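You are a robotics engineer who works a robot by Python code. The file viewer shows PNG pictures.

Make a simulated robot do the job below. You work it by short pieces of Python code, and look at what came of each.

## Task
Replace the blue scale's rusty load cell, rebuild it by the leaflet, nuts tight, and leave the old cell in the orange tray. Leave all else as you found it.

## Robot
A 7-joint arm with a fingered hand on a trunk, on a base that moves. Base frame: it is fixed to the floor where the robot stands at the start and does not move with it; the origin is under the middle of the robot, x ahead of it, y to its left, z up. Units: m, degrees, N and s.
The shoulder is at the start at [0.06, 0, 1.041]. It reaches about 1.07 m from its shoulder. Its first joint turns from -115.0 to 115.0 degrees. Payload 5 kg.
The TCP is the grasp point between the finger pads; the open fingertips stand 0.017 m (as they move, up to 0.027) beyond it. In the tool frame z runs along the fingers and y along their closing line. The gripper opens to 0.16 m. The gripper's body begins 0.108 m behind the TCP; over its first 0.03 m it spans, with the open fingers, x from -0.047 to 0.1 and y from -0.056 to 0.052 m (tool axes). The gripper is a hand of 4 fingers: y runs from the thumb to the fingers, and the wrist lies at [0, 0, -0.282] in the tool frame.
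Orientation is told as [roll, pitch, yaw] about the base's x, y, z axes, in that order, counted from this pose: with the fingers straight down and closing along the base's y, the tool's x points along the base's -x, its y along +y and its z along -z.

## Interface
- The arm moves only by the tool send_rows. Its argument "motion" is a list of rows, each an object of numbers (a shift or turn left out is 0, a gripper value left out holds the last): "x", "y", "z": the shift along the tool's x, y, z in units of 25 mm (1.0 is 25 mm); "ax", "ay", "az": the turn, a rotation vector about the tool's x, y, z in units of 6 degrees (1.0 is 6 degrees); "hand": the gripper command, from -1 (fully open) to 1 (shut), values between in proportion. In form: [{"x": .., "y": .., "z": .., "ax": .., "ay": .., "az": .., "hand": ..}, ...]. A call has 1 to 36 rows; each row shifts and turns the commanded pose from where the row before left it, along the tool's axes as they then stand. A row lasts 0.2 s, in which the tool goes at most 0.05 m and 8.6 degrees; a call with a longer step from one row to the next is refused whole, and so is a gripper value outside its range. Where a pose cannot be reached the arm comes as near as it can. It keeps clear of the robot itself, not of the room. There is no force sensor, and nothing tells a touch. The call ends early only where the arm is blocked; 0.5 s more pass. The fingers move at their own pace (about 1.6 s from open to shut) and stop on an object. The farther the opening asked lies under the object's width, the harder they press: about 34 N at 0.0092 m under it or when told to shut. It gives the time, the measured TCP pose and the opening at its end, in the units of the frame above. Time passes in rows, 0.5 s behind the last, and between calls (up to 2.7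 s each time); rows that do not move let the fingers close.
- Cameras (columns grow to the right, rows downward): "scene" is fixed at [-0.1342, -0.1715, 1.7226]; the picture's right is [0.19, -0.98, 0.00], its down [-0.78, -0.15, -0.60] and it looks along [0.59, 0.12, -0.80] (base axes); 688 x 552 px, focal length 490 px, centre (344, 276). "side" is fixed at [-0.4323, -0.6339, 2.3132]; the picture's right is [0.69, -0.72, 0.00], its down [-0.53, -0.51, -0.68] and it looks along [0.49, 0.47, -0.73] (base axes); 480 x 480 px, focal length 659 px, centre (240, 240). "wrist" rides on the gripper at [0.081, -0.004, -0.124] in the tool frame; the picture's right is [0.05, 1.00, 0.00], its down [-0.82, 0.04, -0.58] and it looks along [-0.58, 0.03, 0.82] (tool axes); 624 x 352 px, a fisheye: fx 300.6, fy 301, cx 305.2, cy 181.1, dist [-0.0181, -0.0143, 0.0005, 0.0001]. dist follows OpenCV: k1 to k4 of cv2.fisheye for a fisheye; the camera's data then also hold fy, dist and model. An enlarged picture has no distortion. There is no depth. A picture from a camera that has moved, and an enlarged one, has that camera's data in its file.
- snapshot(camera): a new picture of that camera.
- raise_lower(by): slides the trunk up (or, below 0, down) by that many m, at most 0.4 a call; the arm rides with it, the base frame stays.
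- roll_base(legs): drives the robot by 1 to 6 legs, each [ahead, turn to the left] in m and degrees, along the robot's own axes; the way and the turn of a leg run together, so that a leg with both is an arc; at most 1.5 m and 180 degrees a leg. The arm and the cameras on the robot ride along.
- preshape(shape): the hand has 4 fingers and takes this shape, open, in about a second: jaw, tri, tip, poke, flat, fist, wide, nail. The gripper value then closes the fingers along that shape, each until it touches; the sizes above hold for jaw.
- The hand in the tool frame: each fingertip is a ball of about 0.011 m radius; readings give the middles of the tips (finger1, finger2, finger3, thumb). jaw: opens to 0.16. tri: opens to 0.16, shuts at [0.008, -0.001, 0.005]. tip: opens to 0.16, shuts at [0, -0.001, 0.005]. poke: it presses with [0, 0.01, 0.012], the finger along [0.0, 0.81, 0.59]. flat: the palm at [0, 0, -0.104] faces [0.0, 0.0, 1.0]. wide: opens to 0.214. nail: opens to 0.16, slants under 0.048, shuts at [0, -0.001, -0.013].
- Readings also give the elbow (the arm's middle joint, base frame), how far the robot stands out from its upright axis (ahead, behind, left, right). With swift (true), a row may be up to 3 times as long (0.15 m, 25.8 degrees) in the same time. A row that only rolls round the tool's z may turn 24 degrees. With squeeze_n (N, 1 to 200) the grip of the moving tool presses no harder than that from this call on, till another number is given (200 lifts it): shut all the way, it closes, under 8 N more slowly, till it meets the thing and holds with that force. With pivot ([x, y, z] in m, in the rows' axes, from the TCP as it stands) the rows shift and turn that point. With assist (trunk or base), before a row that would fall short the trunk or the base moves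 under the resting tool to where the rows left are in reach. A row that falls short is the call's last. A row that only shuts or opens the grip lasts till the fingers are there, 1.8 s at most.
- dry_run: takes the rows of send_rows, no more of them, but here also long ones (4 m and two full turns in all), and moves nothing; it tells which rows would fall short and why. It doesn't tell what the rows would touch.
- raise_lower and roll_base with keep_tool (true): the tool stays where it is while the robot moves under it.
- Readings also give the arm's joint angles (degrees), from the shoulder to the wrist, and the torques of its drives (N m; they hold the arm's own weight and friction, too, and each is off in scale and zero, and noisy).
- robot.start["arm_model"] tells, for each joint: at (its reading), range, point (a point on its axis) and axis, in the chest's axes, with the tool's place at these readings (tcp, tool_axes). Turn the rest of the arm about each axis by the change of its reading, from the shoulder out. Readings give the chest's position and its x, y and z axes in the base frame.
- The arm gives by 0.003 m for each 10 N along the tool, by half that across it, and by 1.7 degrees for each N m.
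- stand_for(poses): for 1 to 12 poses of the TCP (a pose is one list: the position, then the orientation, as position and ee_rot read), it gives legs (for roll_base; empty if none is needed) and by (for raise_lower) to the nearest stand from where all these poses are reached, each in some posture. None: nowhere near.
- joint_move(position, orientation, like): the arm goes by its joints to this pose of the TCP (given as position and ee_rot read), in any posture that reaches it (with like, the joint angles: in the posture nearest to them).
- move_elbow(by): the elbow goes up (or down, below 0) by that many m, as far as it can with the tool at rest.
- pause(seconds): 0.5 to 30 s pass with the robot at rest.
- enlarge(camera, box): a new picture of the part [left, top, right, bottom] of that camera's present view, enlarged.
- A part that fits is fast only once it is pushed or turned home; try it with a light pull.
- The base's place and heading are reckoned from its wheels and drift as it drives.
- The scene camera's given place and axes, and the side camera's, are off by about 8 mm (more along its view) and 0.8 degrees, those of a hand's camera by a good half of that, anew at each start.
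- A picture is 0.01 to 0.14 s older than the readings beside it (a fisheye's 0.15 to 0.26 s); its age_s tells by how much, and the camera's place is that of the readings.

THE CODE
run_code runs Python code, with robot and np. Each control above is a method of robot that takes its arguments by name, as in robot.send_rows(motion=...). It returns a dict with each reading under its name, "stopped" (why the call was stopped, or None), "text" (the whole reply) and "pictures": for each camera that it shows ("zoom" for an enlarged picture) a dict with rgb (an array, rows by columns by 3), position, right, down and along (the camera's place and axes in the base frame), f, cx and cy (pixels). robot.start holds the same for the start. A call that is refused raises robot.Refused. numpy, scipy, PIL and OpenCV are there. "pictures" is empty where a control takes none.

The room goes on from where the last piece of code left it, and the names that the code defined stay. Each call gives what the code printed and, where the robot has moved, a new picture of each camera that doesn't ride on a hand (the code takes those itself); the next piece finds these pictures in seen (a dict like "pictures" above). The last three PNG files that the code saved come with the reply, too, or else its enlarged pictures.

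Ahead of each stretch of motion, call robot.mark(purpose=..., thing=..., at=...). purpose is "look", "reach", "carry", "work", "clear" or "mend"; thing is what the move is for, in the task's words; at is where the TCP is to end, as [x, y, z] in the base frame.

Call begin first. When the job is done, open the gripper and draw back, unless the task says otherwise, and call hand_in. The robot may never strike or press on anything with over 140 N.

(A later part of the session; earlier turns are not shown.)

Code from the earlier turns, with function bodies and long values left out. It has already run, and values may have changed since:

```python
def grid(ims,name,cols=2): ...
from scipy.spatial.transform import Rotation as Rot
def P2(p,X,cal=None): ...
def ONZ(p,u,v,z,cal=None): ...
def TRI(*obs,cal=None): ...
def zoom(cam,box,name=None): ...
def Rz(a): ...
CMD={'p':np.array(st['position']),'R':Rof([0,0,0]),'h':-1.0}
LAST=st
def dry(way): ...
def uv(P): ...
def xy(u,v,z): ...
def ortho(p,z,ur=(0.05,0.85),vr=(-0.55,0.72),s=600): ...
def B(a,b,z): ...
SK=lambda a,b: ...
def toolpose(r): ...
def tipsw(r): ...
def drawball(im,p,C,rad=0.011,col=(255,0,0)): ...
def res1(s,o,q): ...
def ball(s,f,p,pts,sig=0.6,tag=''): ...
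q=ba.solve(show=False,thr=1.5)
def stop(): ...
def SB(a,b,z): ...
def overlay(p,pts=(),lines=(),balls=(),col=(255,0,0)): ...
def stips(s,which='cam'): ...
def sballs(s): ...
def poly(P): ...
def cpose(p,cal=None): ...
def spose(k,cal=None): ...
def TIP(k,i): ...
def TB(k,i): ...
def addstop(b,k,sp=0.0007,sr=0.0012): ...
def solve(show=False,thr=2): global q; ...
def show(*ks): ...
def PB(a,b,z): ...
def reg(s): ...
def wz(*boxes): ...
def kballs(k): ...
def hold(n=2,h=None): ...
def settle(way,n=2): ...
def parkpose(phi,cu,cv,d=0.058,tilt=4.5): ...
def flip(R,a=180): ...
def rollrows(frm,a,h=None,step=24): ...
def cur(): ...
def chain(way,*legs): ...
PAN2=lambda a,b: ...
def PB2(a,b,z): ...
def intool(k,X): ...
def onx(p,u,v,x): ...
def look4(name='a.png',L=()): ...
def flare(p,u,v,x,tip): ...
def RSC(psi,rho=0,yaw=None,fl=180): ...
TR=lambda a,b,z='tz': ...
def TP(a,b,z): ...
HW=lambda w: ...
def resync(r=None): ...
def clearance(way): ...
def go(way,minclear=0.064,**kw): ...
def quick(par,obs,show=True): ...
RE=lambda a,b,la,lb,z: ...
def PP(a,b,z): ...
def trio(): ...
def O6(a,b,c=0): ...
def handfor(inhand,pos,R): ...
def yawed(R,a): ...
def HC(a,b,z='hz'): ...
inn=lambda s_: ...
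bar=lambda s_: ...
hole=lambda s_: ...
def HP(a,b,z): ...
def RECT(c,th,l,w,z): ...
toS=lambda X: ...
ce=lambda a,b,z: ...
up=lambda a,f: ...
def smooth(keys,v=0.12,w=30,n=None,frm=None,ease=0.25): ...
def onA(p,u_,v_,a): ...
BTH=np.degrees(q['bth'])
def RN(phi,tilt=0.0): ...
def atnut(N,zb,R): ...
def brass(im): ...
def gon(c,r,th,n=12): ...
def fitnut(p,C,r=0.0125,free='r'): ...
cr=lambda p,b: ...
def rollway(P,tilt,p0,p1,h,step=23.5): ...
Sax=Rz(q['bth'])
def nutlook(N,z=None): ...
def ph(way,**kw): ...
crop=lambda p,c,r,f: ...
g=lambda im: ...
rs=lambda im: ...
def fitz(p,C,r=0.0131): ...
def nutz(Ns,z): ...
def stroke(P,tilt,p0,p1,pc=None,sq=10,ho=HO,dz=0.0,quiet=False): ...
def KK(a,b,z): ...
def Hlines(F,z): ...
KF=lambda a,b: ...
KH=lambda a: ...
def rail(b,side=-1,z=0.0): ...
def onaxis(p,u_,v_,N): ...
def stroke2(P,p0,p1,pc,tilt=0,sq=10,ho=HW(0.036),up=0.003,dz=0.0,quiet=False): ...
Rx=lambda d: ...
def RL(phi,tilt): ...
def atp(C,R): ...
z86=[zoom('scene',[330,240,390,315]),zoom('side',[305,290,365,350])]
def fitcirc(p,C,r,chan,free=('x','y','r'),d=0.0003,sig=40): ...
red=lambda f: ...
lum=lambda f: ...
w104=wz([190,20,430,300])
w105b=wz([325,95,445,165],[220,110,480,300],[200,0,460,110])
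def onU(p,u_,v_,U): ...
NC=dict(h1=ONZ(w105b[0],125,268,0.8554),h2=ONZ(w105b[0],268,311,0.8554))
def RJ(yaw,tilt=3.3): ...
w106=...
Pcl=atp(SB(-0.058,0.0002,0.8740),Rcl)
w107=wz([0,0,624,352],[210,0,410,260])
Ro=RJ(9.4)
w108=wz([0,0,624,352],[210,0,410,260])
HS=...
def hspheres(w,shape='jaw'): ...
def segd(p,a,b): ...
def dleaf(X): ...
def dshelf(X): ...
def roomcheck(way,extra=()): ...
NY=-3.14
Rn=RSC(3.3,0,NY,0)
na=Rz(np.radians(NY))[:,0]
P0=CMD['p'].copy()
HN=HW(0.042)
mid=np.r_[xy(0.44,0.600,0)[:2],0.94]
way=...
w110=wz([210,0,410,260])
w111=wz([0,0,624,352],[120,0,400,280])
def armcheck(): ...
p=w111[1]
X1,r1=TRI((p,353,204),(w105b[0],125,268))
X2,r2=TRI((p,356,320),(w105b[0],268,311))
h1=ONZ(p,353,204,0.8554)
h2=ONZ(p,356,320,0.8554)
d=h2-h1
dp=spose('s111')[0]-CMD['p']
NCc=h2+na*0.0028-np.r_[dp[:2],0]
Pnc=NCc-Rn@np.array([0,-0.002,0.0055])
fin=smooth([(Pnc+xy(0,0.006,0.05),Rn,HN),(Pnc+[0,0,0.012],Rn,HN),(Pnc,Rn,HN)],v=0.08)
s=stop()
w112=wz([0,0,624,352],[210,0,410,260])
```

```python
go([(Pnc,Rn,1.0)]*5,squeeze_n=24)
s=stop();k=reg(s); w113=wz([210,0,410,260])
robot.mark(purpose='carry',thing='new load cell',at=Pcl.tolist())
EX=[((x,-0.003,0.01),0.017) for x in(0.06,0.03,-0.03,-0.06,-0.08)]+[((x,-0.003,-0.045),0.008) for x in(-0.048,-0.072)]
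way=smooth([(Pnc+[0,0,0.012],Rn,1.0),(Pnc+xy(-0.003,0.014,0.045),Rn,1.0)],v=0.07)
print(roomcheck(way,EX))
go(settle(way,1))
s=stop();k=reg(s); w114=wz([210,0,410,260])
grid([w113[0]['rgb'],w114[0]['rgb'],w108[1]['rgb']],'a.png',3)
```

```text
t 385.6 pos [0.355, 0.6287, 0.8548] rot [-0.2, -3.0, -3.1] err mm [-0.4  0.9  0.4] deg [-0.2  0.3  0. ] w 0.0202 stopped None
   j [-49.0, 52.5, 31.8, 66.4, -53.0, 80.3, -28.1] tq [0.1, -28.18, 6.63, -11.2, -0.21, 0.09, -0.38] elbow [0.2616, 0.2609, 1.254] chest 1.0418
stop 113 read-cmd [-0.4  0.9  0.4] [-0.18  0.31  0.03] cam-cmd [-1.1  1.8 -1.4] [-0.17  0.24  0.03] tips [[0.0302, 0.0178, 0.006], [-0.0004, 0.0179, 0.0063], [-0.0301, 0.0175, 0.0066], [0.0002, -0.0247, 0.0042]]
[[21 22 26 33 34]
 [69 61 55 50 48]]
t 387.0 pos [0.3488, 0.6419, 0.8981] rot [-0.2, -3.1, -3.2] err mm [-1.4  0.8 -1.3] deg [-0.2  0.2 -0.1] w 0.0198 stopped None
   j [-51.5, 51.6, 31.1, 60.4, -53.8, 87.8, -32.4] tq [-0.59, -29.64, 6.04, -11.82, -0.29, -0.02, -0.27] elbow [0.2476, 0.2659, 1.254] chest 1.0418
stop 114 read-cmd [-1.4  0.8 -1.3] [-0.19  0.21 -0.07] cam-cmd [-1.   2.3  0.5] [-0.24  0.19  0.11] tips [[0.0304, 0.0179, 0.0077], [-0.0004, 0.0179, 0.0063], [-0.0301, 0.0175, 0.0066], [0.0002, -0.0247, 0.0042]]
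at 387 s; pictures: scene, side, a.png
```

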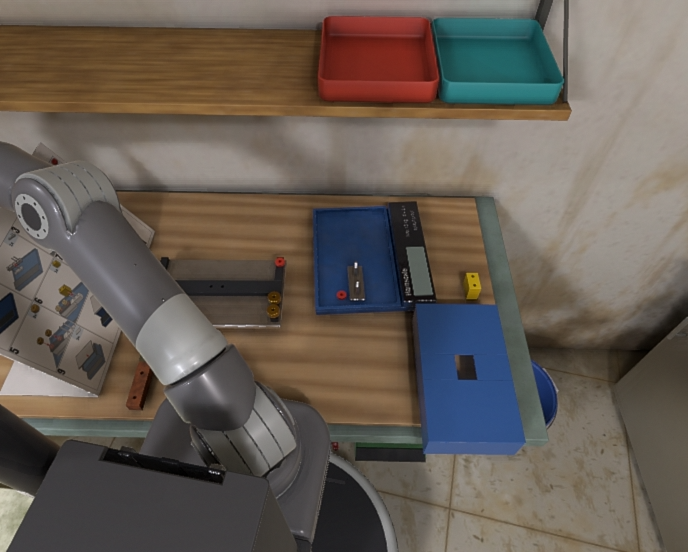

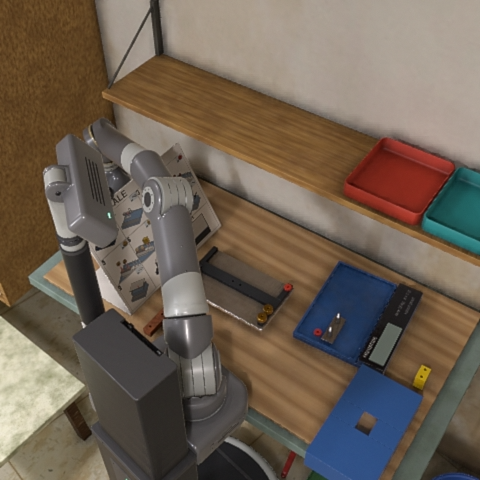

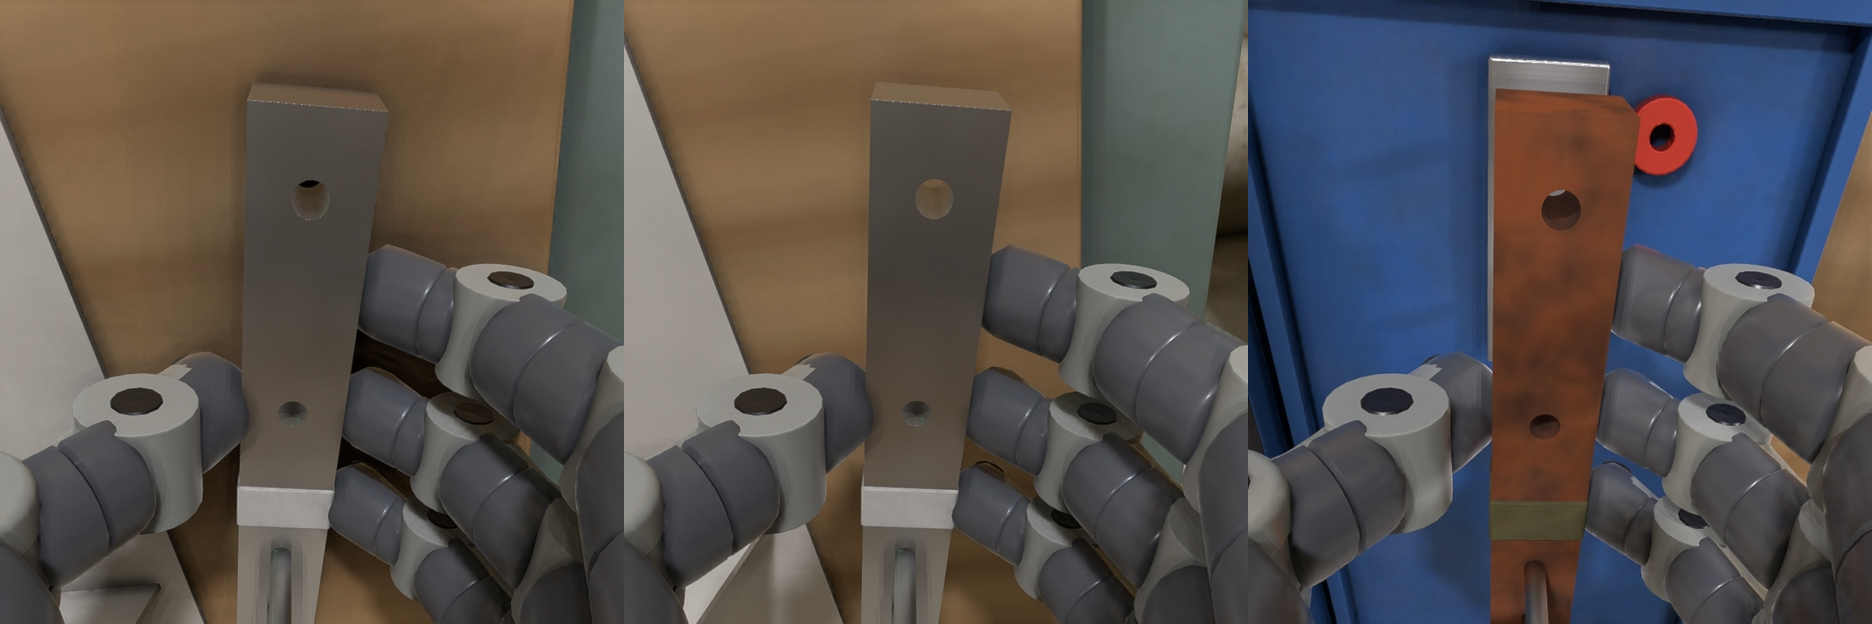

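```python
Rn2=RSC(3.3,0,BTH,0)
Pi=SB(-0.058,0.0005,0.8745)-Rn2@np.array([0,-0.003,0.0055])
hov=Pi+[0,0,0.053]
way=smooth([(xy(0.425,0.60,0.97),Rn,1.0),(xy(0.385,0.605,1.08),Rn,1.0),(xy(0.35,0.52,1.15),RSC(3.3,0,0,0),1.0),(xy(0.35,0.36,1.14),RSC(3.3,0,4,0),1.0),(xy(0.39,0.05,1.02),RSC(3.3,0,11,0),1.0),(hov+xy(-0.02,0.02,0.015),Rn2,1.0),(hov,Rn2,1.0)],v=0.2,w=40)
print(len(way),clearance(way)); print(roomcheck(way,EX)); r=dry(way)
if 'every row' in r['text']:
    go(settle(way,2))
    s=stop();k=reg(s); w115=wz([0,0,624,352],[210,0,410,260]); z115=[zoom('scene',[330,240,390,315]),zoom('side',[305,290,365,350])]
    grid([p['rgb'] for p in w115+z115],'a.png',2)
```

```text
36 0.06578704108467645
[[ 35  35  37  42  49  49  35  22  32  52  50  46  36  38  57  78 105 132
  156 178 199 219 239 260 281 303 328 352 373 390 403 414 420 425 427 428]
 [ 48  47  47  48  53  61  72  64  64  74  91 101 106 108 107 106 106 104
   98  93  88  83  80  79  79  80  82  71  60  49  39  30  22  16  12  11]]
every row is in reach
fingertips at the last pose, as now bent (base frame): [[0.464, -0.073, 0.924], [0.493, -0.066, 0.927], [0.523, -0.06, 0.929], [0.503, -0.108, 0.929]]
t 394.6 pos [0.4978, -0.0835, 0.9325] rot [-0.1, -3.1, 13.8] err mm [-0.3  0.7 -0.5] deg [-0.1  0.2 -0.1] w 0.02 stopped None
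   j [-3.4, 8.3, -16.1, 118.9, -11.1, 58.9, -134.9] tq [-0.72, -13.99, 0.21, -11.62, -0.13, 0.0, -0.27] elbow [0.1552, -0.0006, 1.4178] chest 1.0419
t 395.1 pos [0.4983, -0.0834, 0.9328] rot [-0.1, -3.1, 13.8] err mm [ 0.2  0.8 -0.2] deg [-0.1  0.2 -0.1] w 0.02 stopped None
   j [-3.4, 8.3, -16.1, 118.9, -11.1, 58.9, -134.9] tq [0.12, -13.32, 0.42, -11.61, -0.1, 0.11, -0.35] elbow [0.1552, -0.0006, 1.4178] chest 1.0419
stop 115 read-cmd [ 0.2  0.8 -0.2] [-0.14  0.17 -0.12] cam-cmd [-1.3  1.6  0.1] [-0.19  0.1   0.02] tips [[0.0297, 0.0173, 0.0059], [0.0004, 0.017, 0.0063], [-0.0301, 0.0175, 0.0066], [0.0002, -0.0247, 0.0042]]
at 395 s; pictures: scene, side, a.png
```

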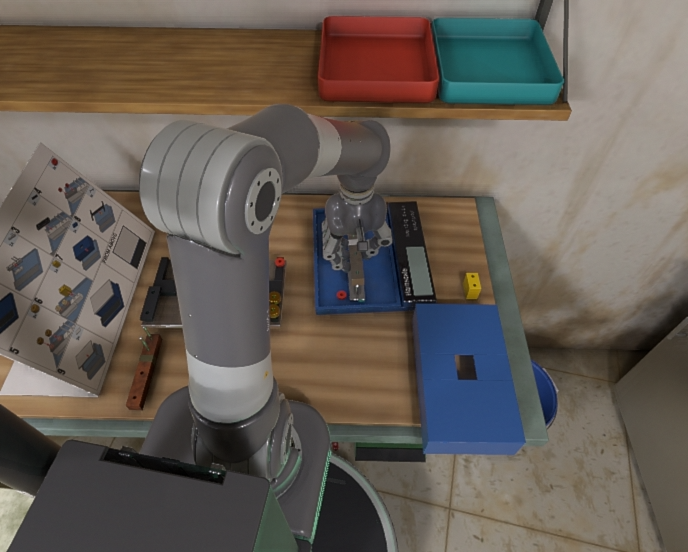

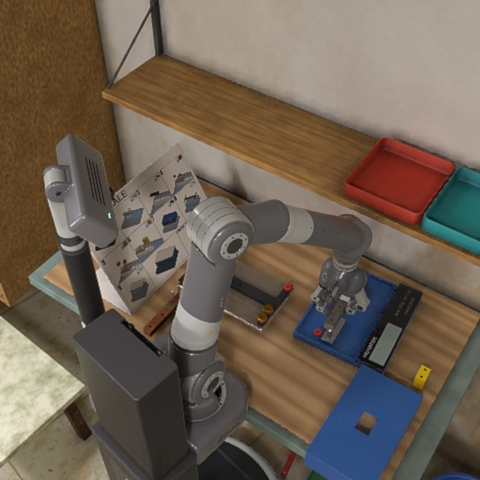

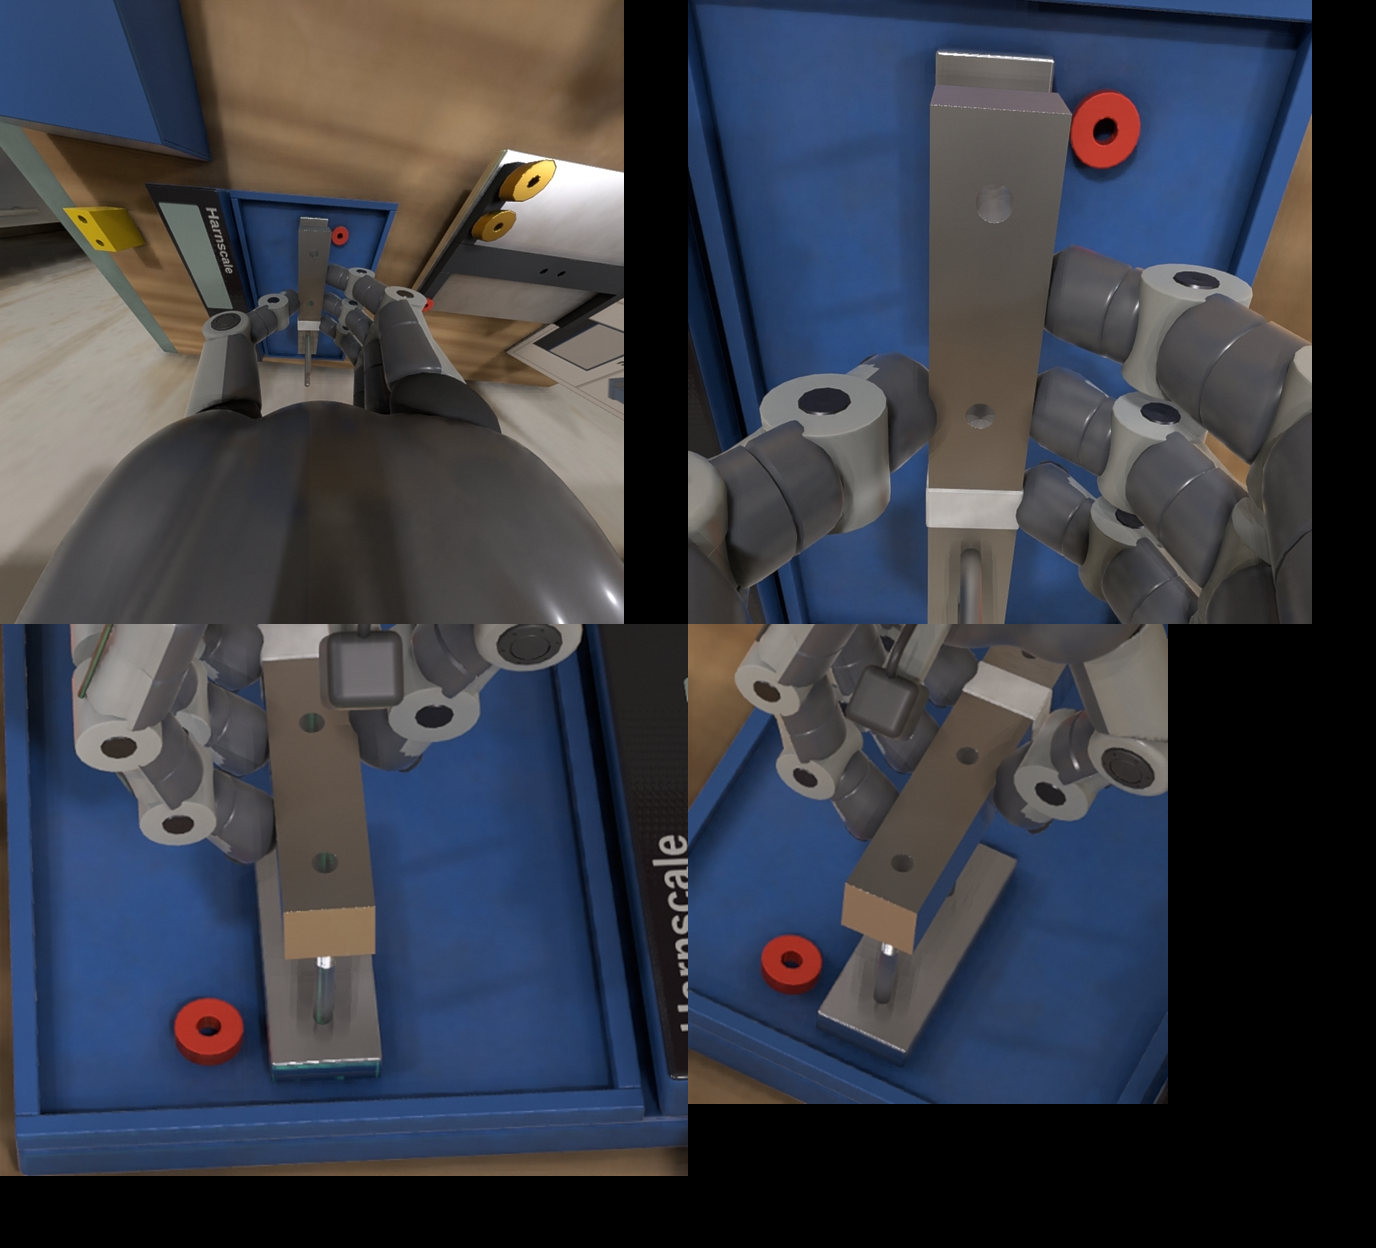

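```python
def CELLF(a,b,z): return lambda q:q['np']+Rz(q['bth'])@Rot.from_rotvec(q['nr']).as_matrix()@np.array([a*q['nhs'] if abs(a)==0.5 else -q['nl'],b*0.0125,z*q['nh']])
W=w115[1];S_,D_=z115
def cellobs(W,S_,D_,w,s_,d_):
    pts=[(-0.5,0,0),(0.5,0,0),(1,1,0),(1,-1,0),(1,1,-1),(1,-1,-1)]; o=[]
    for p,L in ((W,w),(S_,s_),(D_,d_)):
        for c,px in zip(pts,L):
            if px: o.append(('p',CELLF(*c),p,*px))
    return o
o=cellobs(W,S_,D_,[(306,203),(292,416),(384,114),(243,104),(374,93),(247,86)],[(324,238),(312,98),(284,286),(375,282),(286,335),(375,330)],[(214,238),(279,131),(157,259),(229,290),(154,299),(224,329)])
nf=quick(dict(np=SB(-0.086,0,0.932),nr=np.zeros(3)+1e-4,nhs=0.05,nl=0.04,nh=0.022),o)
qq={**q,**nf}; Rm_=Rz(q['bth'])@Rot.from_rotvec(nf['nr']).as_matrix()
print('rot deg',np.degrees(nf['nr']),'holes top',toS(CELLF(-0.5,0,0)(qq)),toS(CELLF(0.5,0,0)(qq)),'bottom',toS(CELLF(-0.5,0,-1)(qq)),toS(CELLF(0.5,0,-1)(qq)))
print([np.round(P2(x[2],x[1](qq))-x[3:5],1).tolist() for x in o])
for nm,ob in (('stud1',[(w106[1],281,321),(z86[0],327,304),(z86[1],207,296)]),('stud2',[(w106[1],271,479),(z86[0],314,164),(z86[1],272,188)]),('stud1',[(w107[1],323,252),(z86[0],327,304),(z86[1],207,296)]),('stud2',[(w107[1],302,487),(z86[0],314,164),(z86[1],272,188)]),('foot1',[(S_,323,397),(D_,194,376)]),('sp',[(W,417,129),(S_,208,400),(D_,103,335)]),('sp106',[(w106[1],383,267),(S_,208,400),(D_,103,335)])):
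    X,res=TRI(*ob); print(nm,toS(X),res)
```

```text
res  wrist [-4.   0.2]
cost 10.183927250206875 36
{'np': array([ 0.4734, -0.0924,  0.9311]), 'nr': array([-0.0328,  0.0006, -0.002 ]), 'nhs': np.float64(0.05), 'nl': np.float64(0.0412), 'nh': np.float64(0.022)} {'np': array([0.0005, 0.0002, 0.0007]), 'nr': array([0.0105, 0.0123, 0.0043]), 'nhs': np.float64(0.0007), 'nl': np.float64(0.0004), 'nh': np.float64(0.0007)}
rot deg [-1.87871381  0.03291924 -0.11177667] holes top [-0.1092  0.0016  0.9312] [-0.0592  0.0015  0.9311] bottom [-1.092e-01  9.000e-04  9.092e-01] [-5.920e-02  8.000e-04  9.092e-01]
[[0.8, -0.5], [0.1, -1.9], [-1.0, -0.6], [-0.3, -0.3], [-4.0, 0.2], [1.8, -1.3], [0.1, -0.3], [-1.1, -0.7], [-1.2, 1.6], [-0.8, -0.1], [-2.1, -0.6], [-1.3, -1.2], [1.4, -0.1], [1.4, -0.7], [1.3, -1.0], [0.7, -1.1], [0.1, 0.0], [0.8, 0.8]]
stud1 [-1.100e-01  7.000e-04  9.012e-01] [array([-1.9, -1.6]), array([-2.4, -0.2]), array([ 0.8, -0.7])]
stud2 [-6.110e-02  2.000e-04  9.032e-01] [array([-0.5, -1.4]), array([-0.6, -0.5]), array([ 0.3, -0.7])]
stud1 [-1.107e-01  6.000e-04  9.022e-01] [array([-2.7, -2.1]), array([-1.7, -0.1]), array([ 0.4, -0.7])]
stud2 [-6.240e-02  2.000e-04  9.048e-01] [array([-1.9, -2. ]), array([-0.2, -0.6]), array([-0.8, -1.1])]
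foot1 [-1.121e-01  1.000e-04  8.582e-01] [array([-0. , -0.5]), array([-0.2,  0.4])]
sp [-0.1101  0.0335  0.8556] [array([ 1.4, -0.1]), array([0. , 1.1]), array([ 1.5, -0.5])]
sp106 [-0.1106  0.0337  0.8564] [array([-0.2, -0.4]), array([-0.4,  1. ]), array([ 0.7, -1. ])]
at 395 s; pictures: none, as the robot has not moved
```

```python
piv=SB(-0.084,0.0008,0.9092); dR=Rot.from_rotvec(Sax[:,0]*np.radians(1.3)).as_matrix()
Rn3=dR@Rn2; Pa=piv+dR@(CMD['p']-piv)+Sax@np.array([-0.0016,-0.0003,0])
robot.mark(purpose='work',thing='new load cell',at=(Pa-[0,0,0.0502]).tolist())
go([(Pa-[0,0,z],Rn3,1.0) for z in (0.002,0.004,0.006,0.008,0.010,0.012,0.012)])
s=stop();k=reg(s); w116=wz([210,0,410,260]); z116=[zoom('scene',[330,240,390,315]),zoom('side',[305,290,365,350])]
grid([rs(p['rgb']) for p in w116]+[p['rgb'] for p in z116],'a.png',2)
```

```text
t 396.7 pos [0.4961, -0.0842, 0.9205] rot [1.2, -3.2, 13.8] err mm [-0.6  1.2 -0.5] deg [-0.1  0.1 -0. ] w 0.02 stopped None
   j [-2.4, 9.6, -16.1, 119.3, -8.7, 57.8, -137.0] tq [0.03, -13.86, 0.27, -11.48, -0.02, 0.09, -0.36] elbow [0.1624, -0.008, 1.4165] chest 1.0419
stop 116 read-cmd [-0.6  1.2 -0.5] [-0.12  0.07 -0.05] cam-cmd [-0.8  1.8  0.7] [-0.03  0.17  0.08] tips [[0.0297, 0.0173, 0.0059], [0.0004, 0.017, 0.0063], [-0.0301, 0.0175, 0.0066], [0.0002, -0.0247, 0.0042]]
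at 397 s; pictures: scene, side, a.png
```

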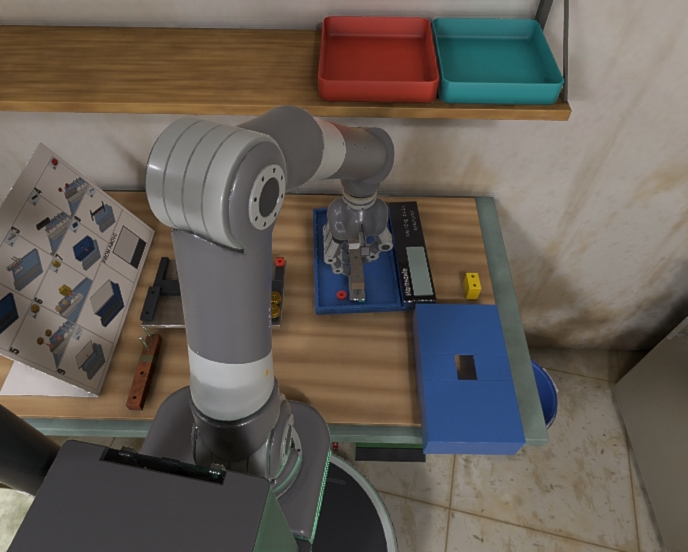

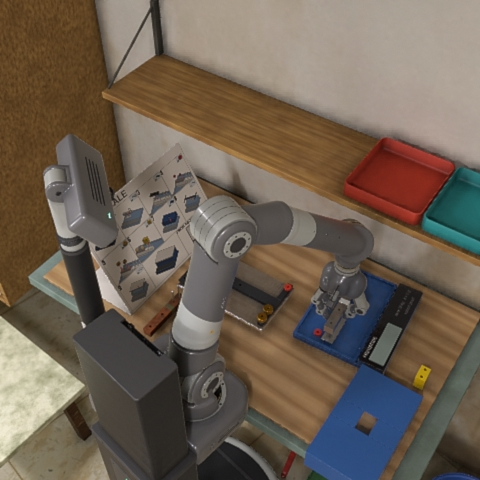

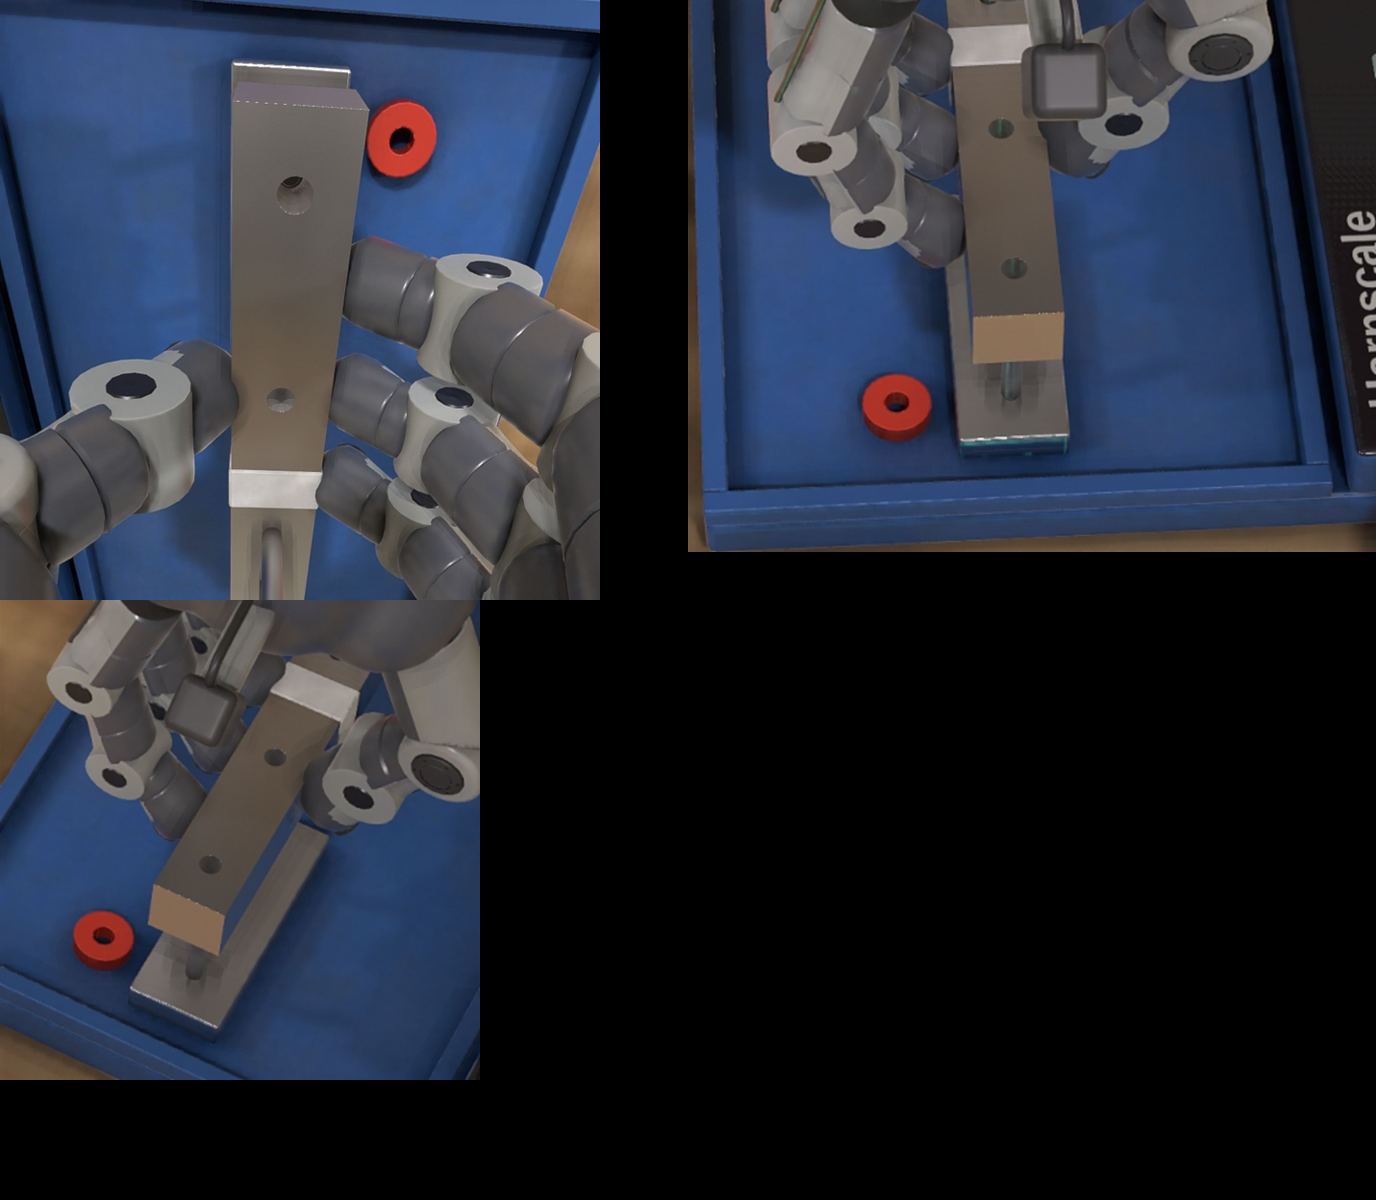

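```python
go([(Pa-[0,0,z],Rn3,1.0) for z in (0.016,0.022,0.029,0.036,0.042,0.046,0.049,0.0508,0.051,0.051)])
s=stop();k=reg(s); w117=wz([210,0,410,260]); z117=[zoom('scene',[330,240,390,315]),zoom('side',[305,290,365,350])]
grid([rs(p['rgb']) for p in w117+z117],'a.png',3)
```

```text
t 398.8 pos [0.4952, -0.0846, 0.8831] rot [1.3, -3.2, 13.8] err mm [-1.5  0.8  1.1] deg [-0.   0.1 -0. ] w 0.02 stopped None
   j [-1.4, 13.0, -15.4, 121.6, -4.8, 51.2, -137.0] tq [0.07, -13.92, 0.08, -9.67, -0.05, 0.01, -0.34] elbow [0.1838, -0.0076, 1.4109] chest 1.0419
stop 117 read-cmd [-1.5  0.8  1.1] [-0.03  0.1  -0.04] cam-cmd [-1.5  1.2  1.7] [-0.07  0.2   0.13] tips [[0.0297, 0.0173, 0.0059], [0.0004, 0.017, 0.0063], [-0.0293, 0.0168, 0.0073], [0.0002, -0.0247, 0.0042]]
at 399 s; pictures: scene, side, a.png
```

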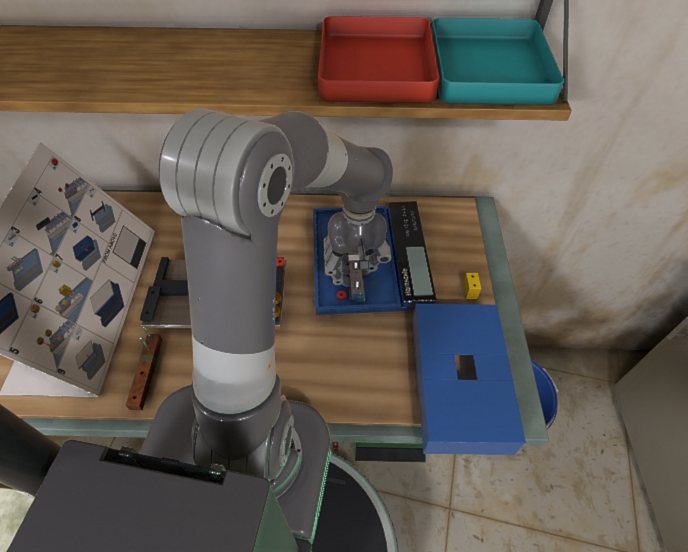

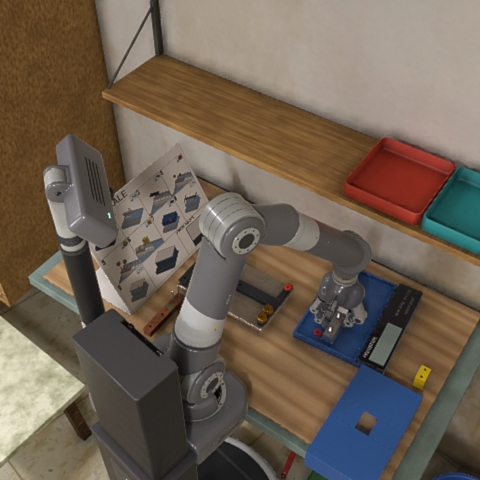

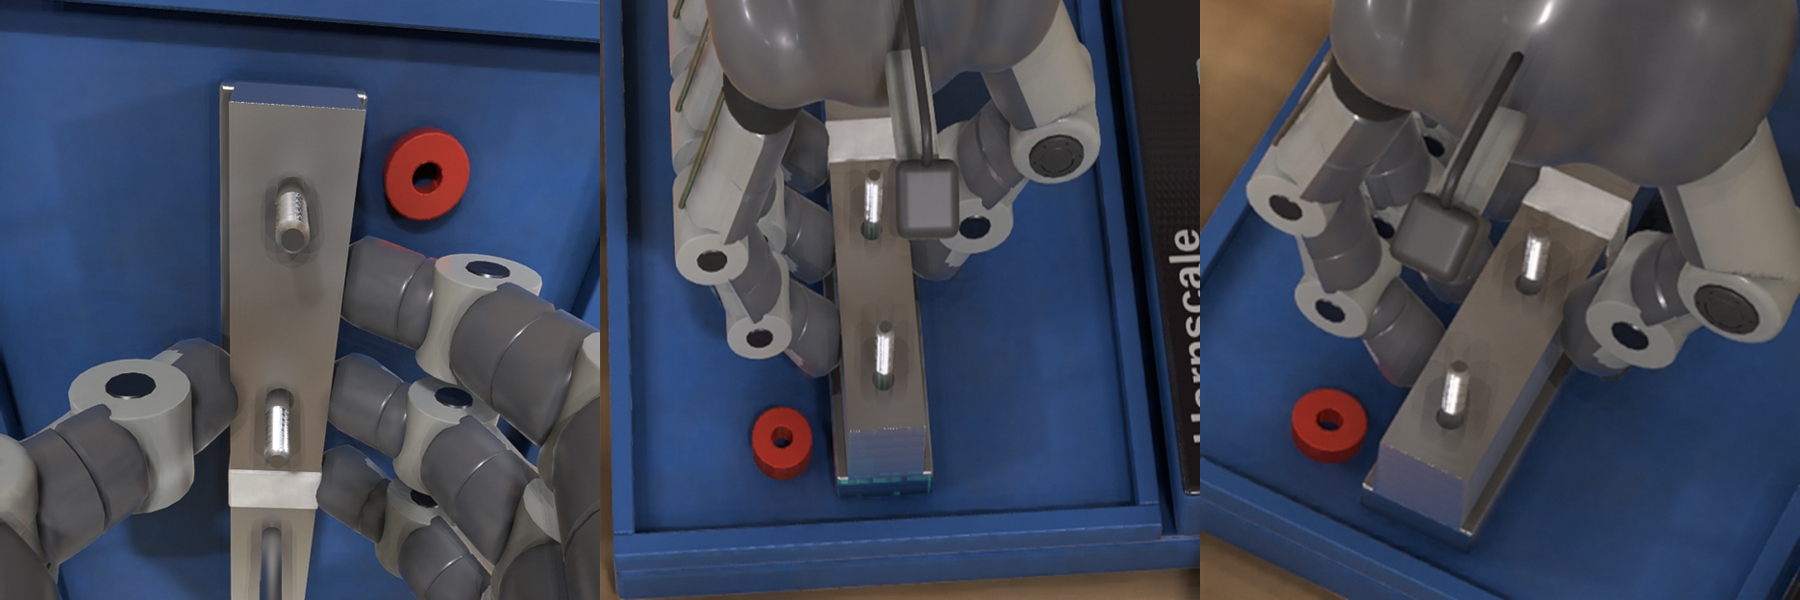

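```python
P0=CMD['p'].copy()
robot.mark(purpose='clear',thing='new load cell',at=(P0+[0,0,0.05]).tolist())
go([(P0,Rn3,HW(0.04))],quiet=True)
s=stop();k=reg(s); w118=wz([210,0,410,260])
p=w104[0]; g1=ONZ(p,312,250,0.8873); g2=ONZ(p,300,410,0.8873); d=g1-g2; pyaw=np.degrees(np.arctan2(d[1],d[0])); print(np.linalg.norm(d),pyaw,uv((g1+g2)/2))
Rpj=RJ(pyaw,0); PC=(g1+g2)/2-np.array([-0.0005,0.0012,0]); PC[2]=0.8850
Ppj=PC-Rpj@np.array([0,-0.002,0.0055])
way=smooth([(P0+xy(-0.003,0,0.04),Rn3,None),(xy(0.44,-0.09,0.958),RJ(13,2),None),(xy(0.39,0.17,0.945),Rpj,None),(Ppj+xy(0,-0.004,0.03),Rpj,None),(Ppj+[0,0,0.004],Rpj,None)],v=0.18)
print(len(way),clearance(way)); print(roomcheck(way)[0])
robot.mark(purpose='reach',thing='clamp plate',at=Ppj.tolist())
go(settle(way,1))
s=stop();k=reg(s); w119=wz([0,0,624,352],[210,30,410,260])
grid([rs(w118[0]['rgb']),rs(w119[0]['rgb']),rs(overlay(w119[1],pts=[g1,g2],balls=kballs(k)))],'a.png',3)
```

```text
stop 118 read-cmd [-0.8  1.1  0.1] [-0.15  0.17 -0.05] cam-cmd [-1.8  1.  -0. ] [-0.11  0.16 -0.03] tips [[0.03, 0.0295, 0.0059], [-0.0005, 0.03, 0.0065], [-0.0303, 0.0315, 0.0072], [0.0002, -0.0346, 0.004]]
0.04989711923112209 10.625509809793506 [0.37384775 0.25045213 0.8873    ]
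19 0.07255548091122856
[413 417 422 421 400 369 340 309 277 246 215 184 154 122  86  64  53  44
  42]
t 404.2 pos [0.3268, 0.3121, 0.8947] rot [2.5, 0.3, 10.5] err mm [-1.3  3.4  0.1] deg [-0.1  0.3 -0.1] w 0.0401 stopped None
   j [-31.7, 8.1, 17.2, 125.8, -14.4, 52.7, -65.6] tq [0.22, -12.37, 1.12, -9.14, 0.03, 0.01, -0.37] elbow [0.1306, 0.0607, 1.4173] chest 1.0419
stop 119 read-cmd [-1.3  3.4  0.1] [-0.05  0.29 -0.13] cam-cmd [-0.4  2.7 -0. ] [-0.01  0.25  0.03] tips [[0.0294, 0.0307, 0.006], [-0.0005, 0.03, 0.0065], [-0.0294, 0.0312, 0.0064], [0.0, -0.0332, 0.0043]]
at 404 s; pictures: scene, side, a.png
```

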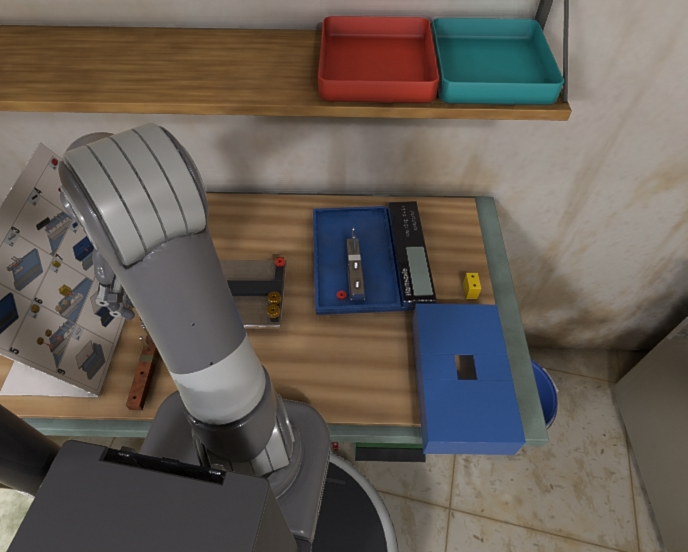

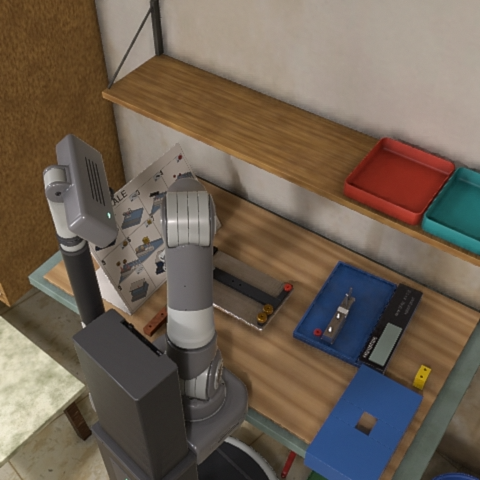

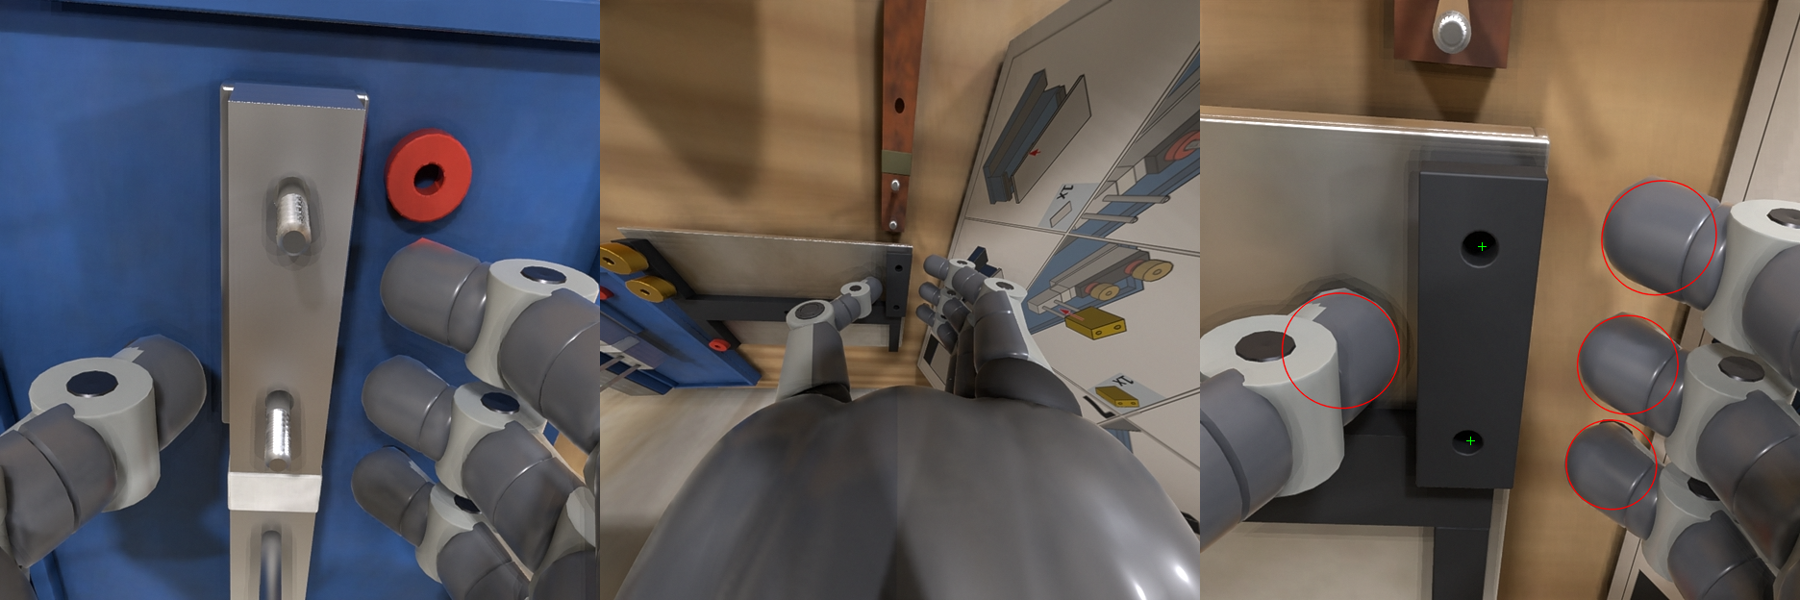

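```python
import inspect
s=stop();k=reg(s)
w120=wz([0,0,624,352],[200,80,420,280])
zz=zoom('scene',[130,270,290,400])
```

```text
stop 120 read-cmd [-1.3  3.4  0.1] [-0.05  0.29 -0.13] cam-cmd [-0.4  2.7 -0. ] [-0.01  0.25  0.03] tips [[0.0294, 0.0307, 0.006], [-0.0005, 0.03, 0.0065], [-0.0294, 0.0312, 0.0064], [0.0, -0.0332, 0.0043]]
at 404 s; pictures: 957_zoom.png, 958_zoom.png, 959_zoom.png
```

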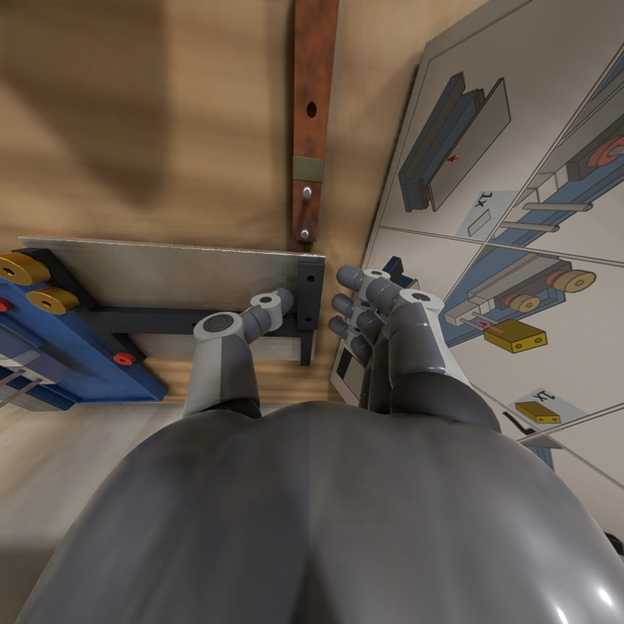

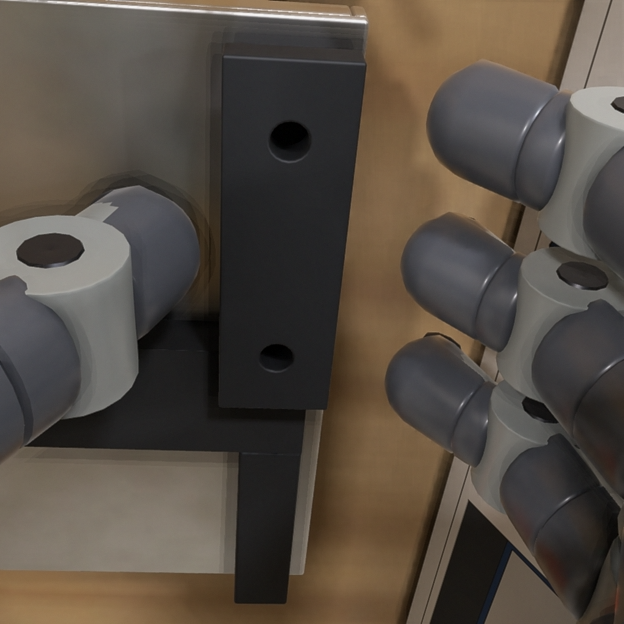

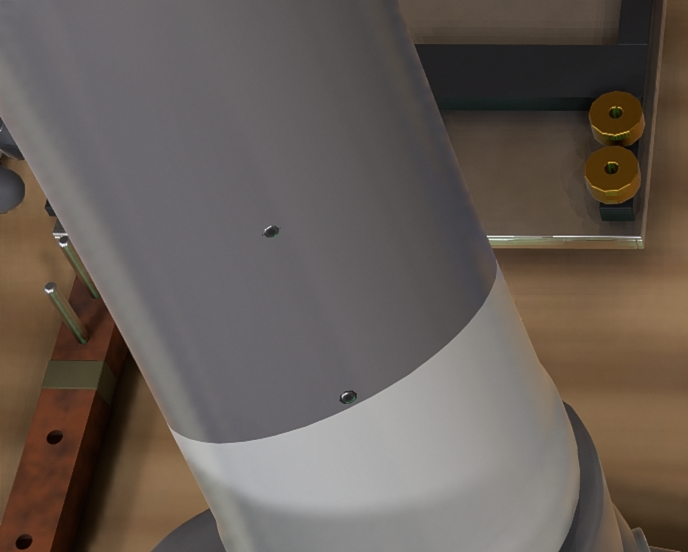

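```python
Pg=Ppj-Rpj[:,1]*0.0025
Pg[2]=Ppj[2]
robot.mark(purpose='reach',thing='clamp plate',at=[float(x) for x in Pg])
way=[(Pg+[0,0,0.0015],Rpj,0.5),(Pg,Rpj,0.5),(Pg,Rpj,1.0),(Pg,Rpj,1.0),(Pg,Rpj,1.0)]
r=go(way,squeeze_n=14)
s=stop();k=reg(s)
w121=wz([0,0,624,352],[200,80,420,280])
```

```text
t 406.5 pos [0.3292, 0.3075, 0.8904] rot [2.5, 0.3, 10.5] err mm [ 0.7  1.2 -0.2] deg [-0.1  0.3 -0.1] w 0.0221 stopped None
   j [-31.4, 8.4, 17.0, 126.3, -14.2, 51.6, -65.6] tq [-0.33, -11.35, 1.36, -9.44, -0.08, 0.06, -0.32] elbow [0.135, 0.0582, 1.4179] chest 1.0419
stop 121 read-cmd [ 0.7  1.2 -0.2] [-0.05  0.29 -0.13] cam-cmd [-0.4  2.4 -1.5] [-0.1   0.11  0.26] tips [[0.0297, 0.0181, 0.0058], [0.0001, 0.019, 0.0061], [-0.0297, 0.019, 0.0058], [0.0002, -0.0244, 0.0025]]
at 407 s; pictures: scene, side, 962_zoom.png, 963_zoom.png
```

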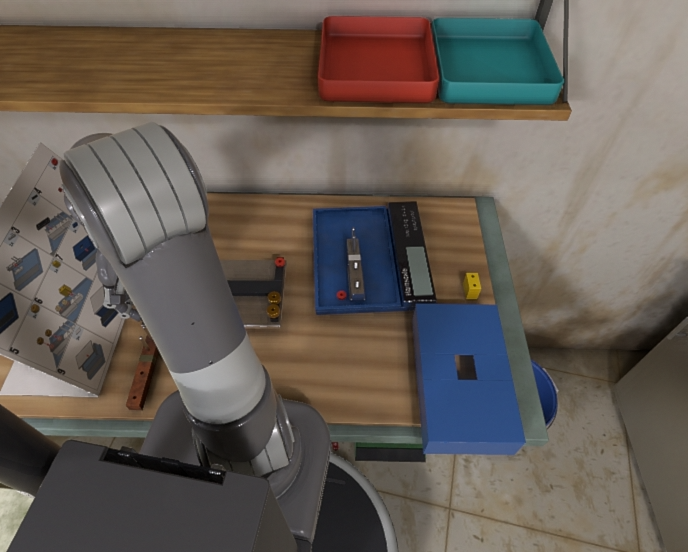

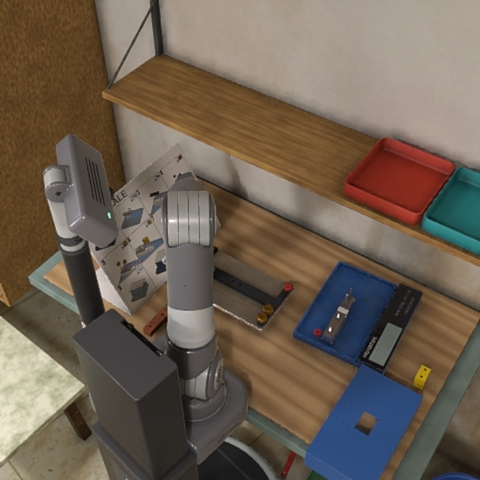

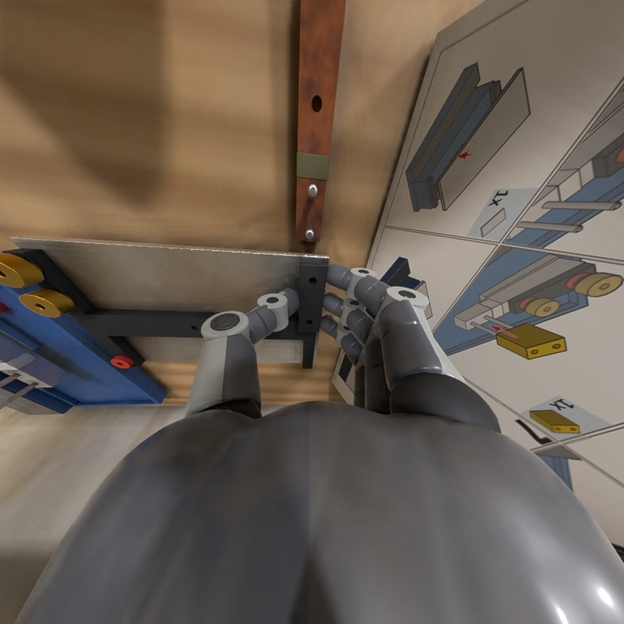

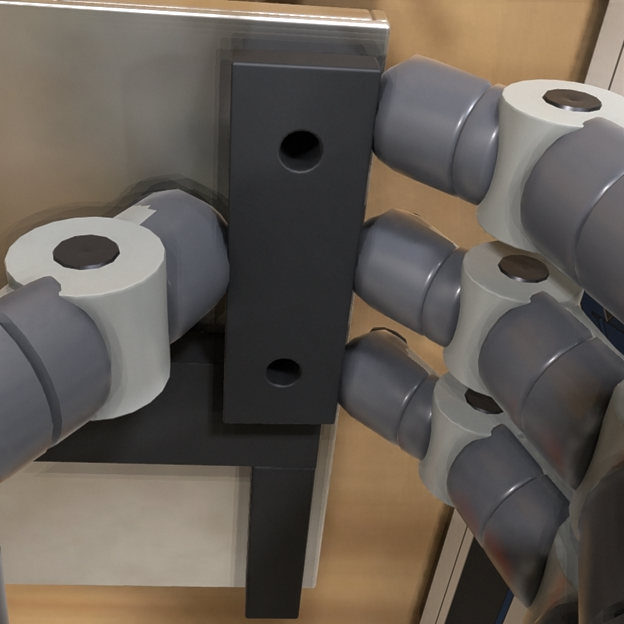

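```python
h1=ONZ(w121[1],284,372,0.8873);h2=ONZ(w121[1],301,151,0.8873)
print(h1,h2,np.linalg.norm(h1-h2),intool('s121',h1),intool('s121',h2))
PH=[intool('s121',h1),intool('s121',h2)]
d=h1-h2; print('yaw',np.degrees(np.arctan2(d[1],d[0])))
ST1=SB(-0.1109,0.0005,0.9023);ST2=SB(-0.0608,0.0005,0.9023)
Rpl=RJ(BTH,0)
pc=(PH[0]+PH[1])/2
Ppl=np.r_[((ST1+ST2)/2)[:2],0.9023+0.0068+0.008]-Rpl@pc
print(Ppl,pc)
P0=CMD['p'].copy()
robot.mark(purpose='carry',thing='clamp plate',at=[float(x) for x in Ppl])
lift=[(P0+[0,0,z],Rpj,1.0) for z in (0.003,0.009,0.018)]
way=lift+smooth([(P0+[0.004,-0.012,0.036],Rpj,1.0),((P0+Ppl)/2+[0,0,0.028],RJ(12.2,0),1.0),(Ppl+[-0.004,0.015,0.010],Rpl,1.0),(Ppl,Rpl,1.0)],v=0.14,frm=lift[-1])
way=settle(way,1)
print(len(way),clearance(way)); print(roomcheck(way)); dry(way)
```

```text
[0.35414885 0.31015841 0.8873    ] [0.30475983 0.30113715 0.8873    ] 0.050206158802709136 [-0.02543845 -0.00276498  0.00224091] [ 0.02476647 -0.0024738   0.00243969]
yaw 10.351377250502102
[ 0.47113671 -0.09142168  0.91955233] [-0.00033599 -0.00261939  0.0023403 ]
25 0.07831371451445109
[[ 49  52  58  60  68  79  91 108 131 155 179 205 230 255 278 303 328 353
  377 398 413 423 427 429 429]
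 [105 104 101 100  98  95  93  89  84  79  73  68  62  57  51  46  40  34
   30  26  24  23  24  25  25]]
every row is in reach
fingertips at the last pose, as now bent (base frame): [[0.437, -0.08, 0.914], [0.466, -0.072, 0.914], [0.495, -0.065, 0.914], [0.477, -0.115, 0.915]]
at 407 s; pictures: scene, side
```

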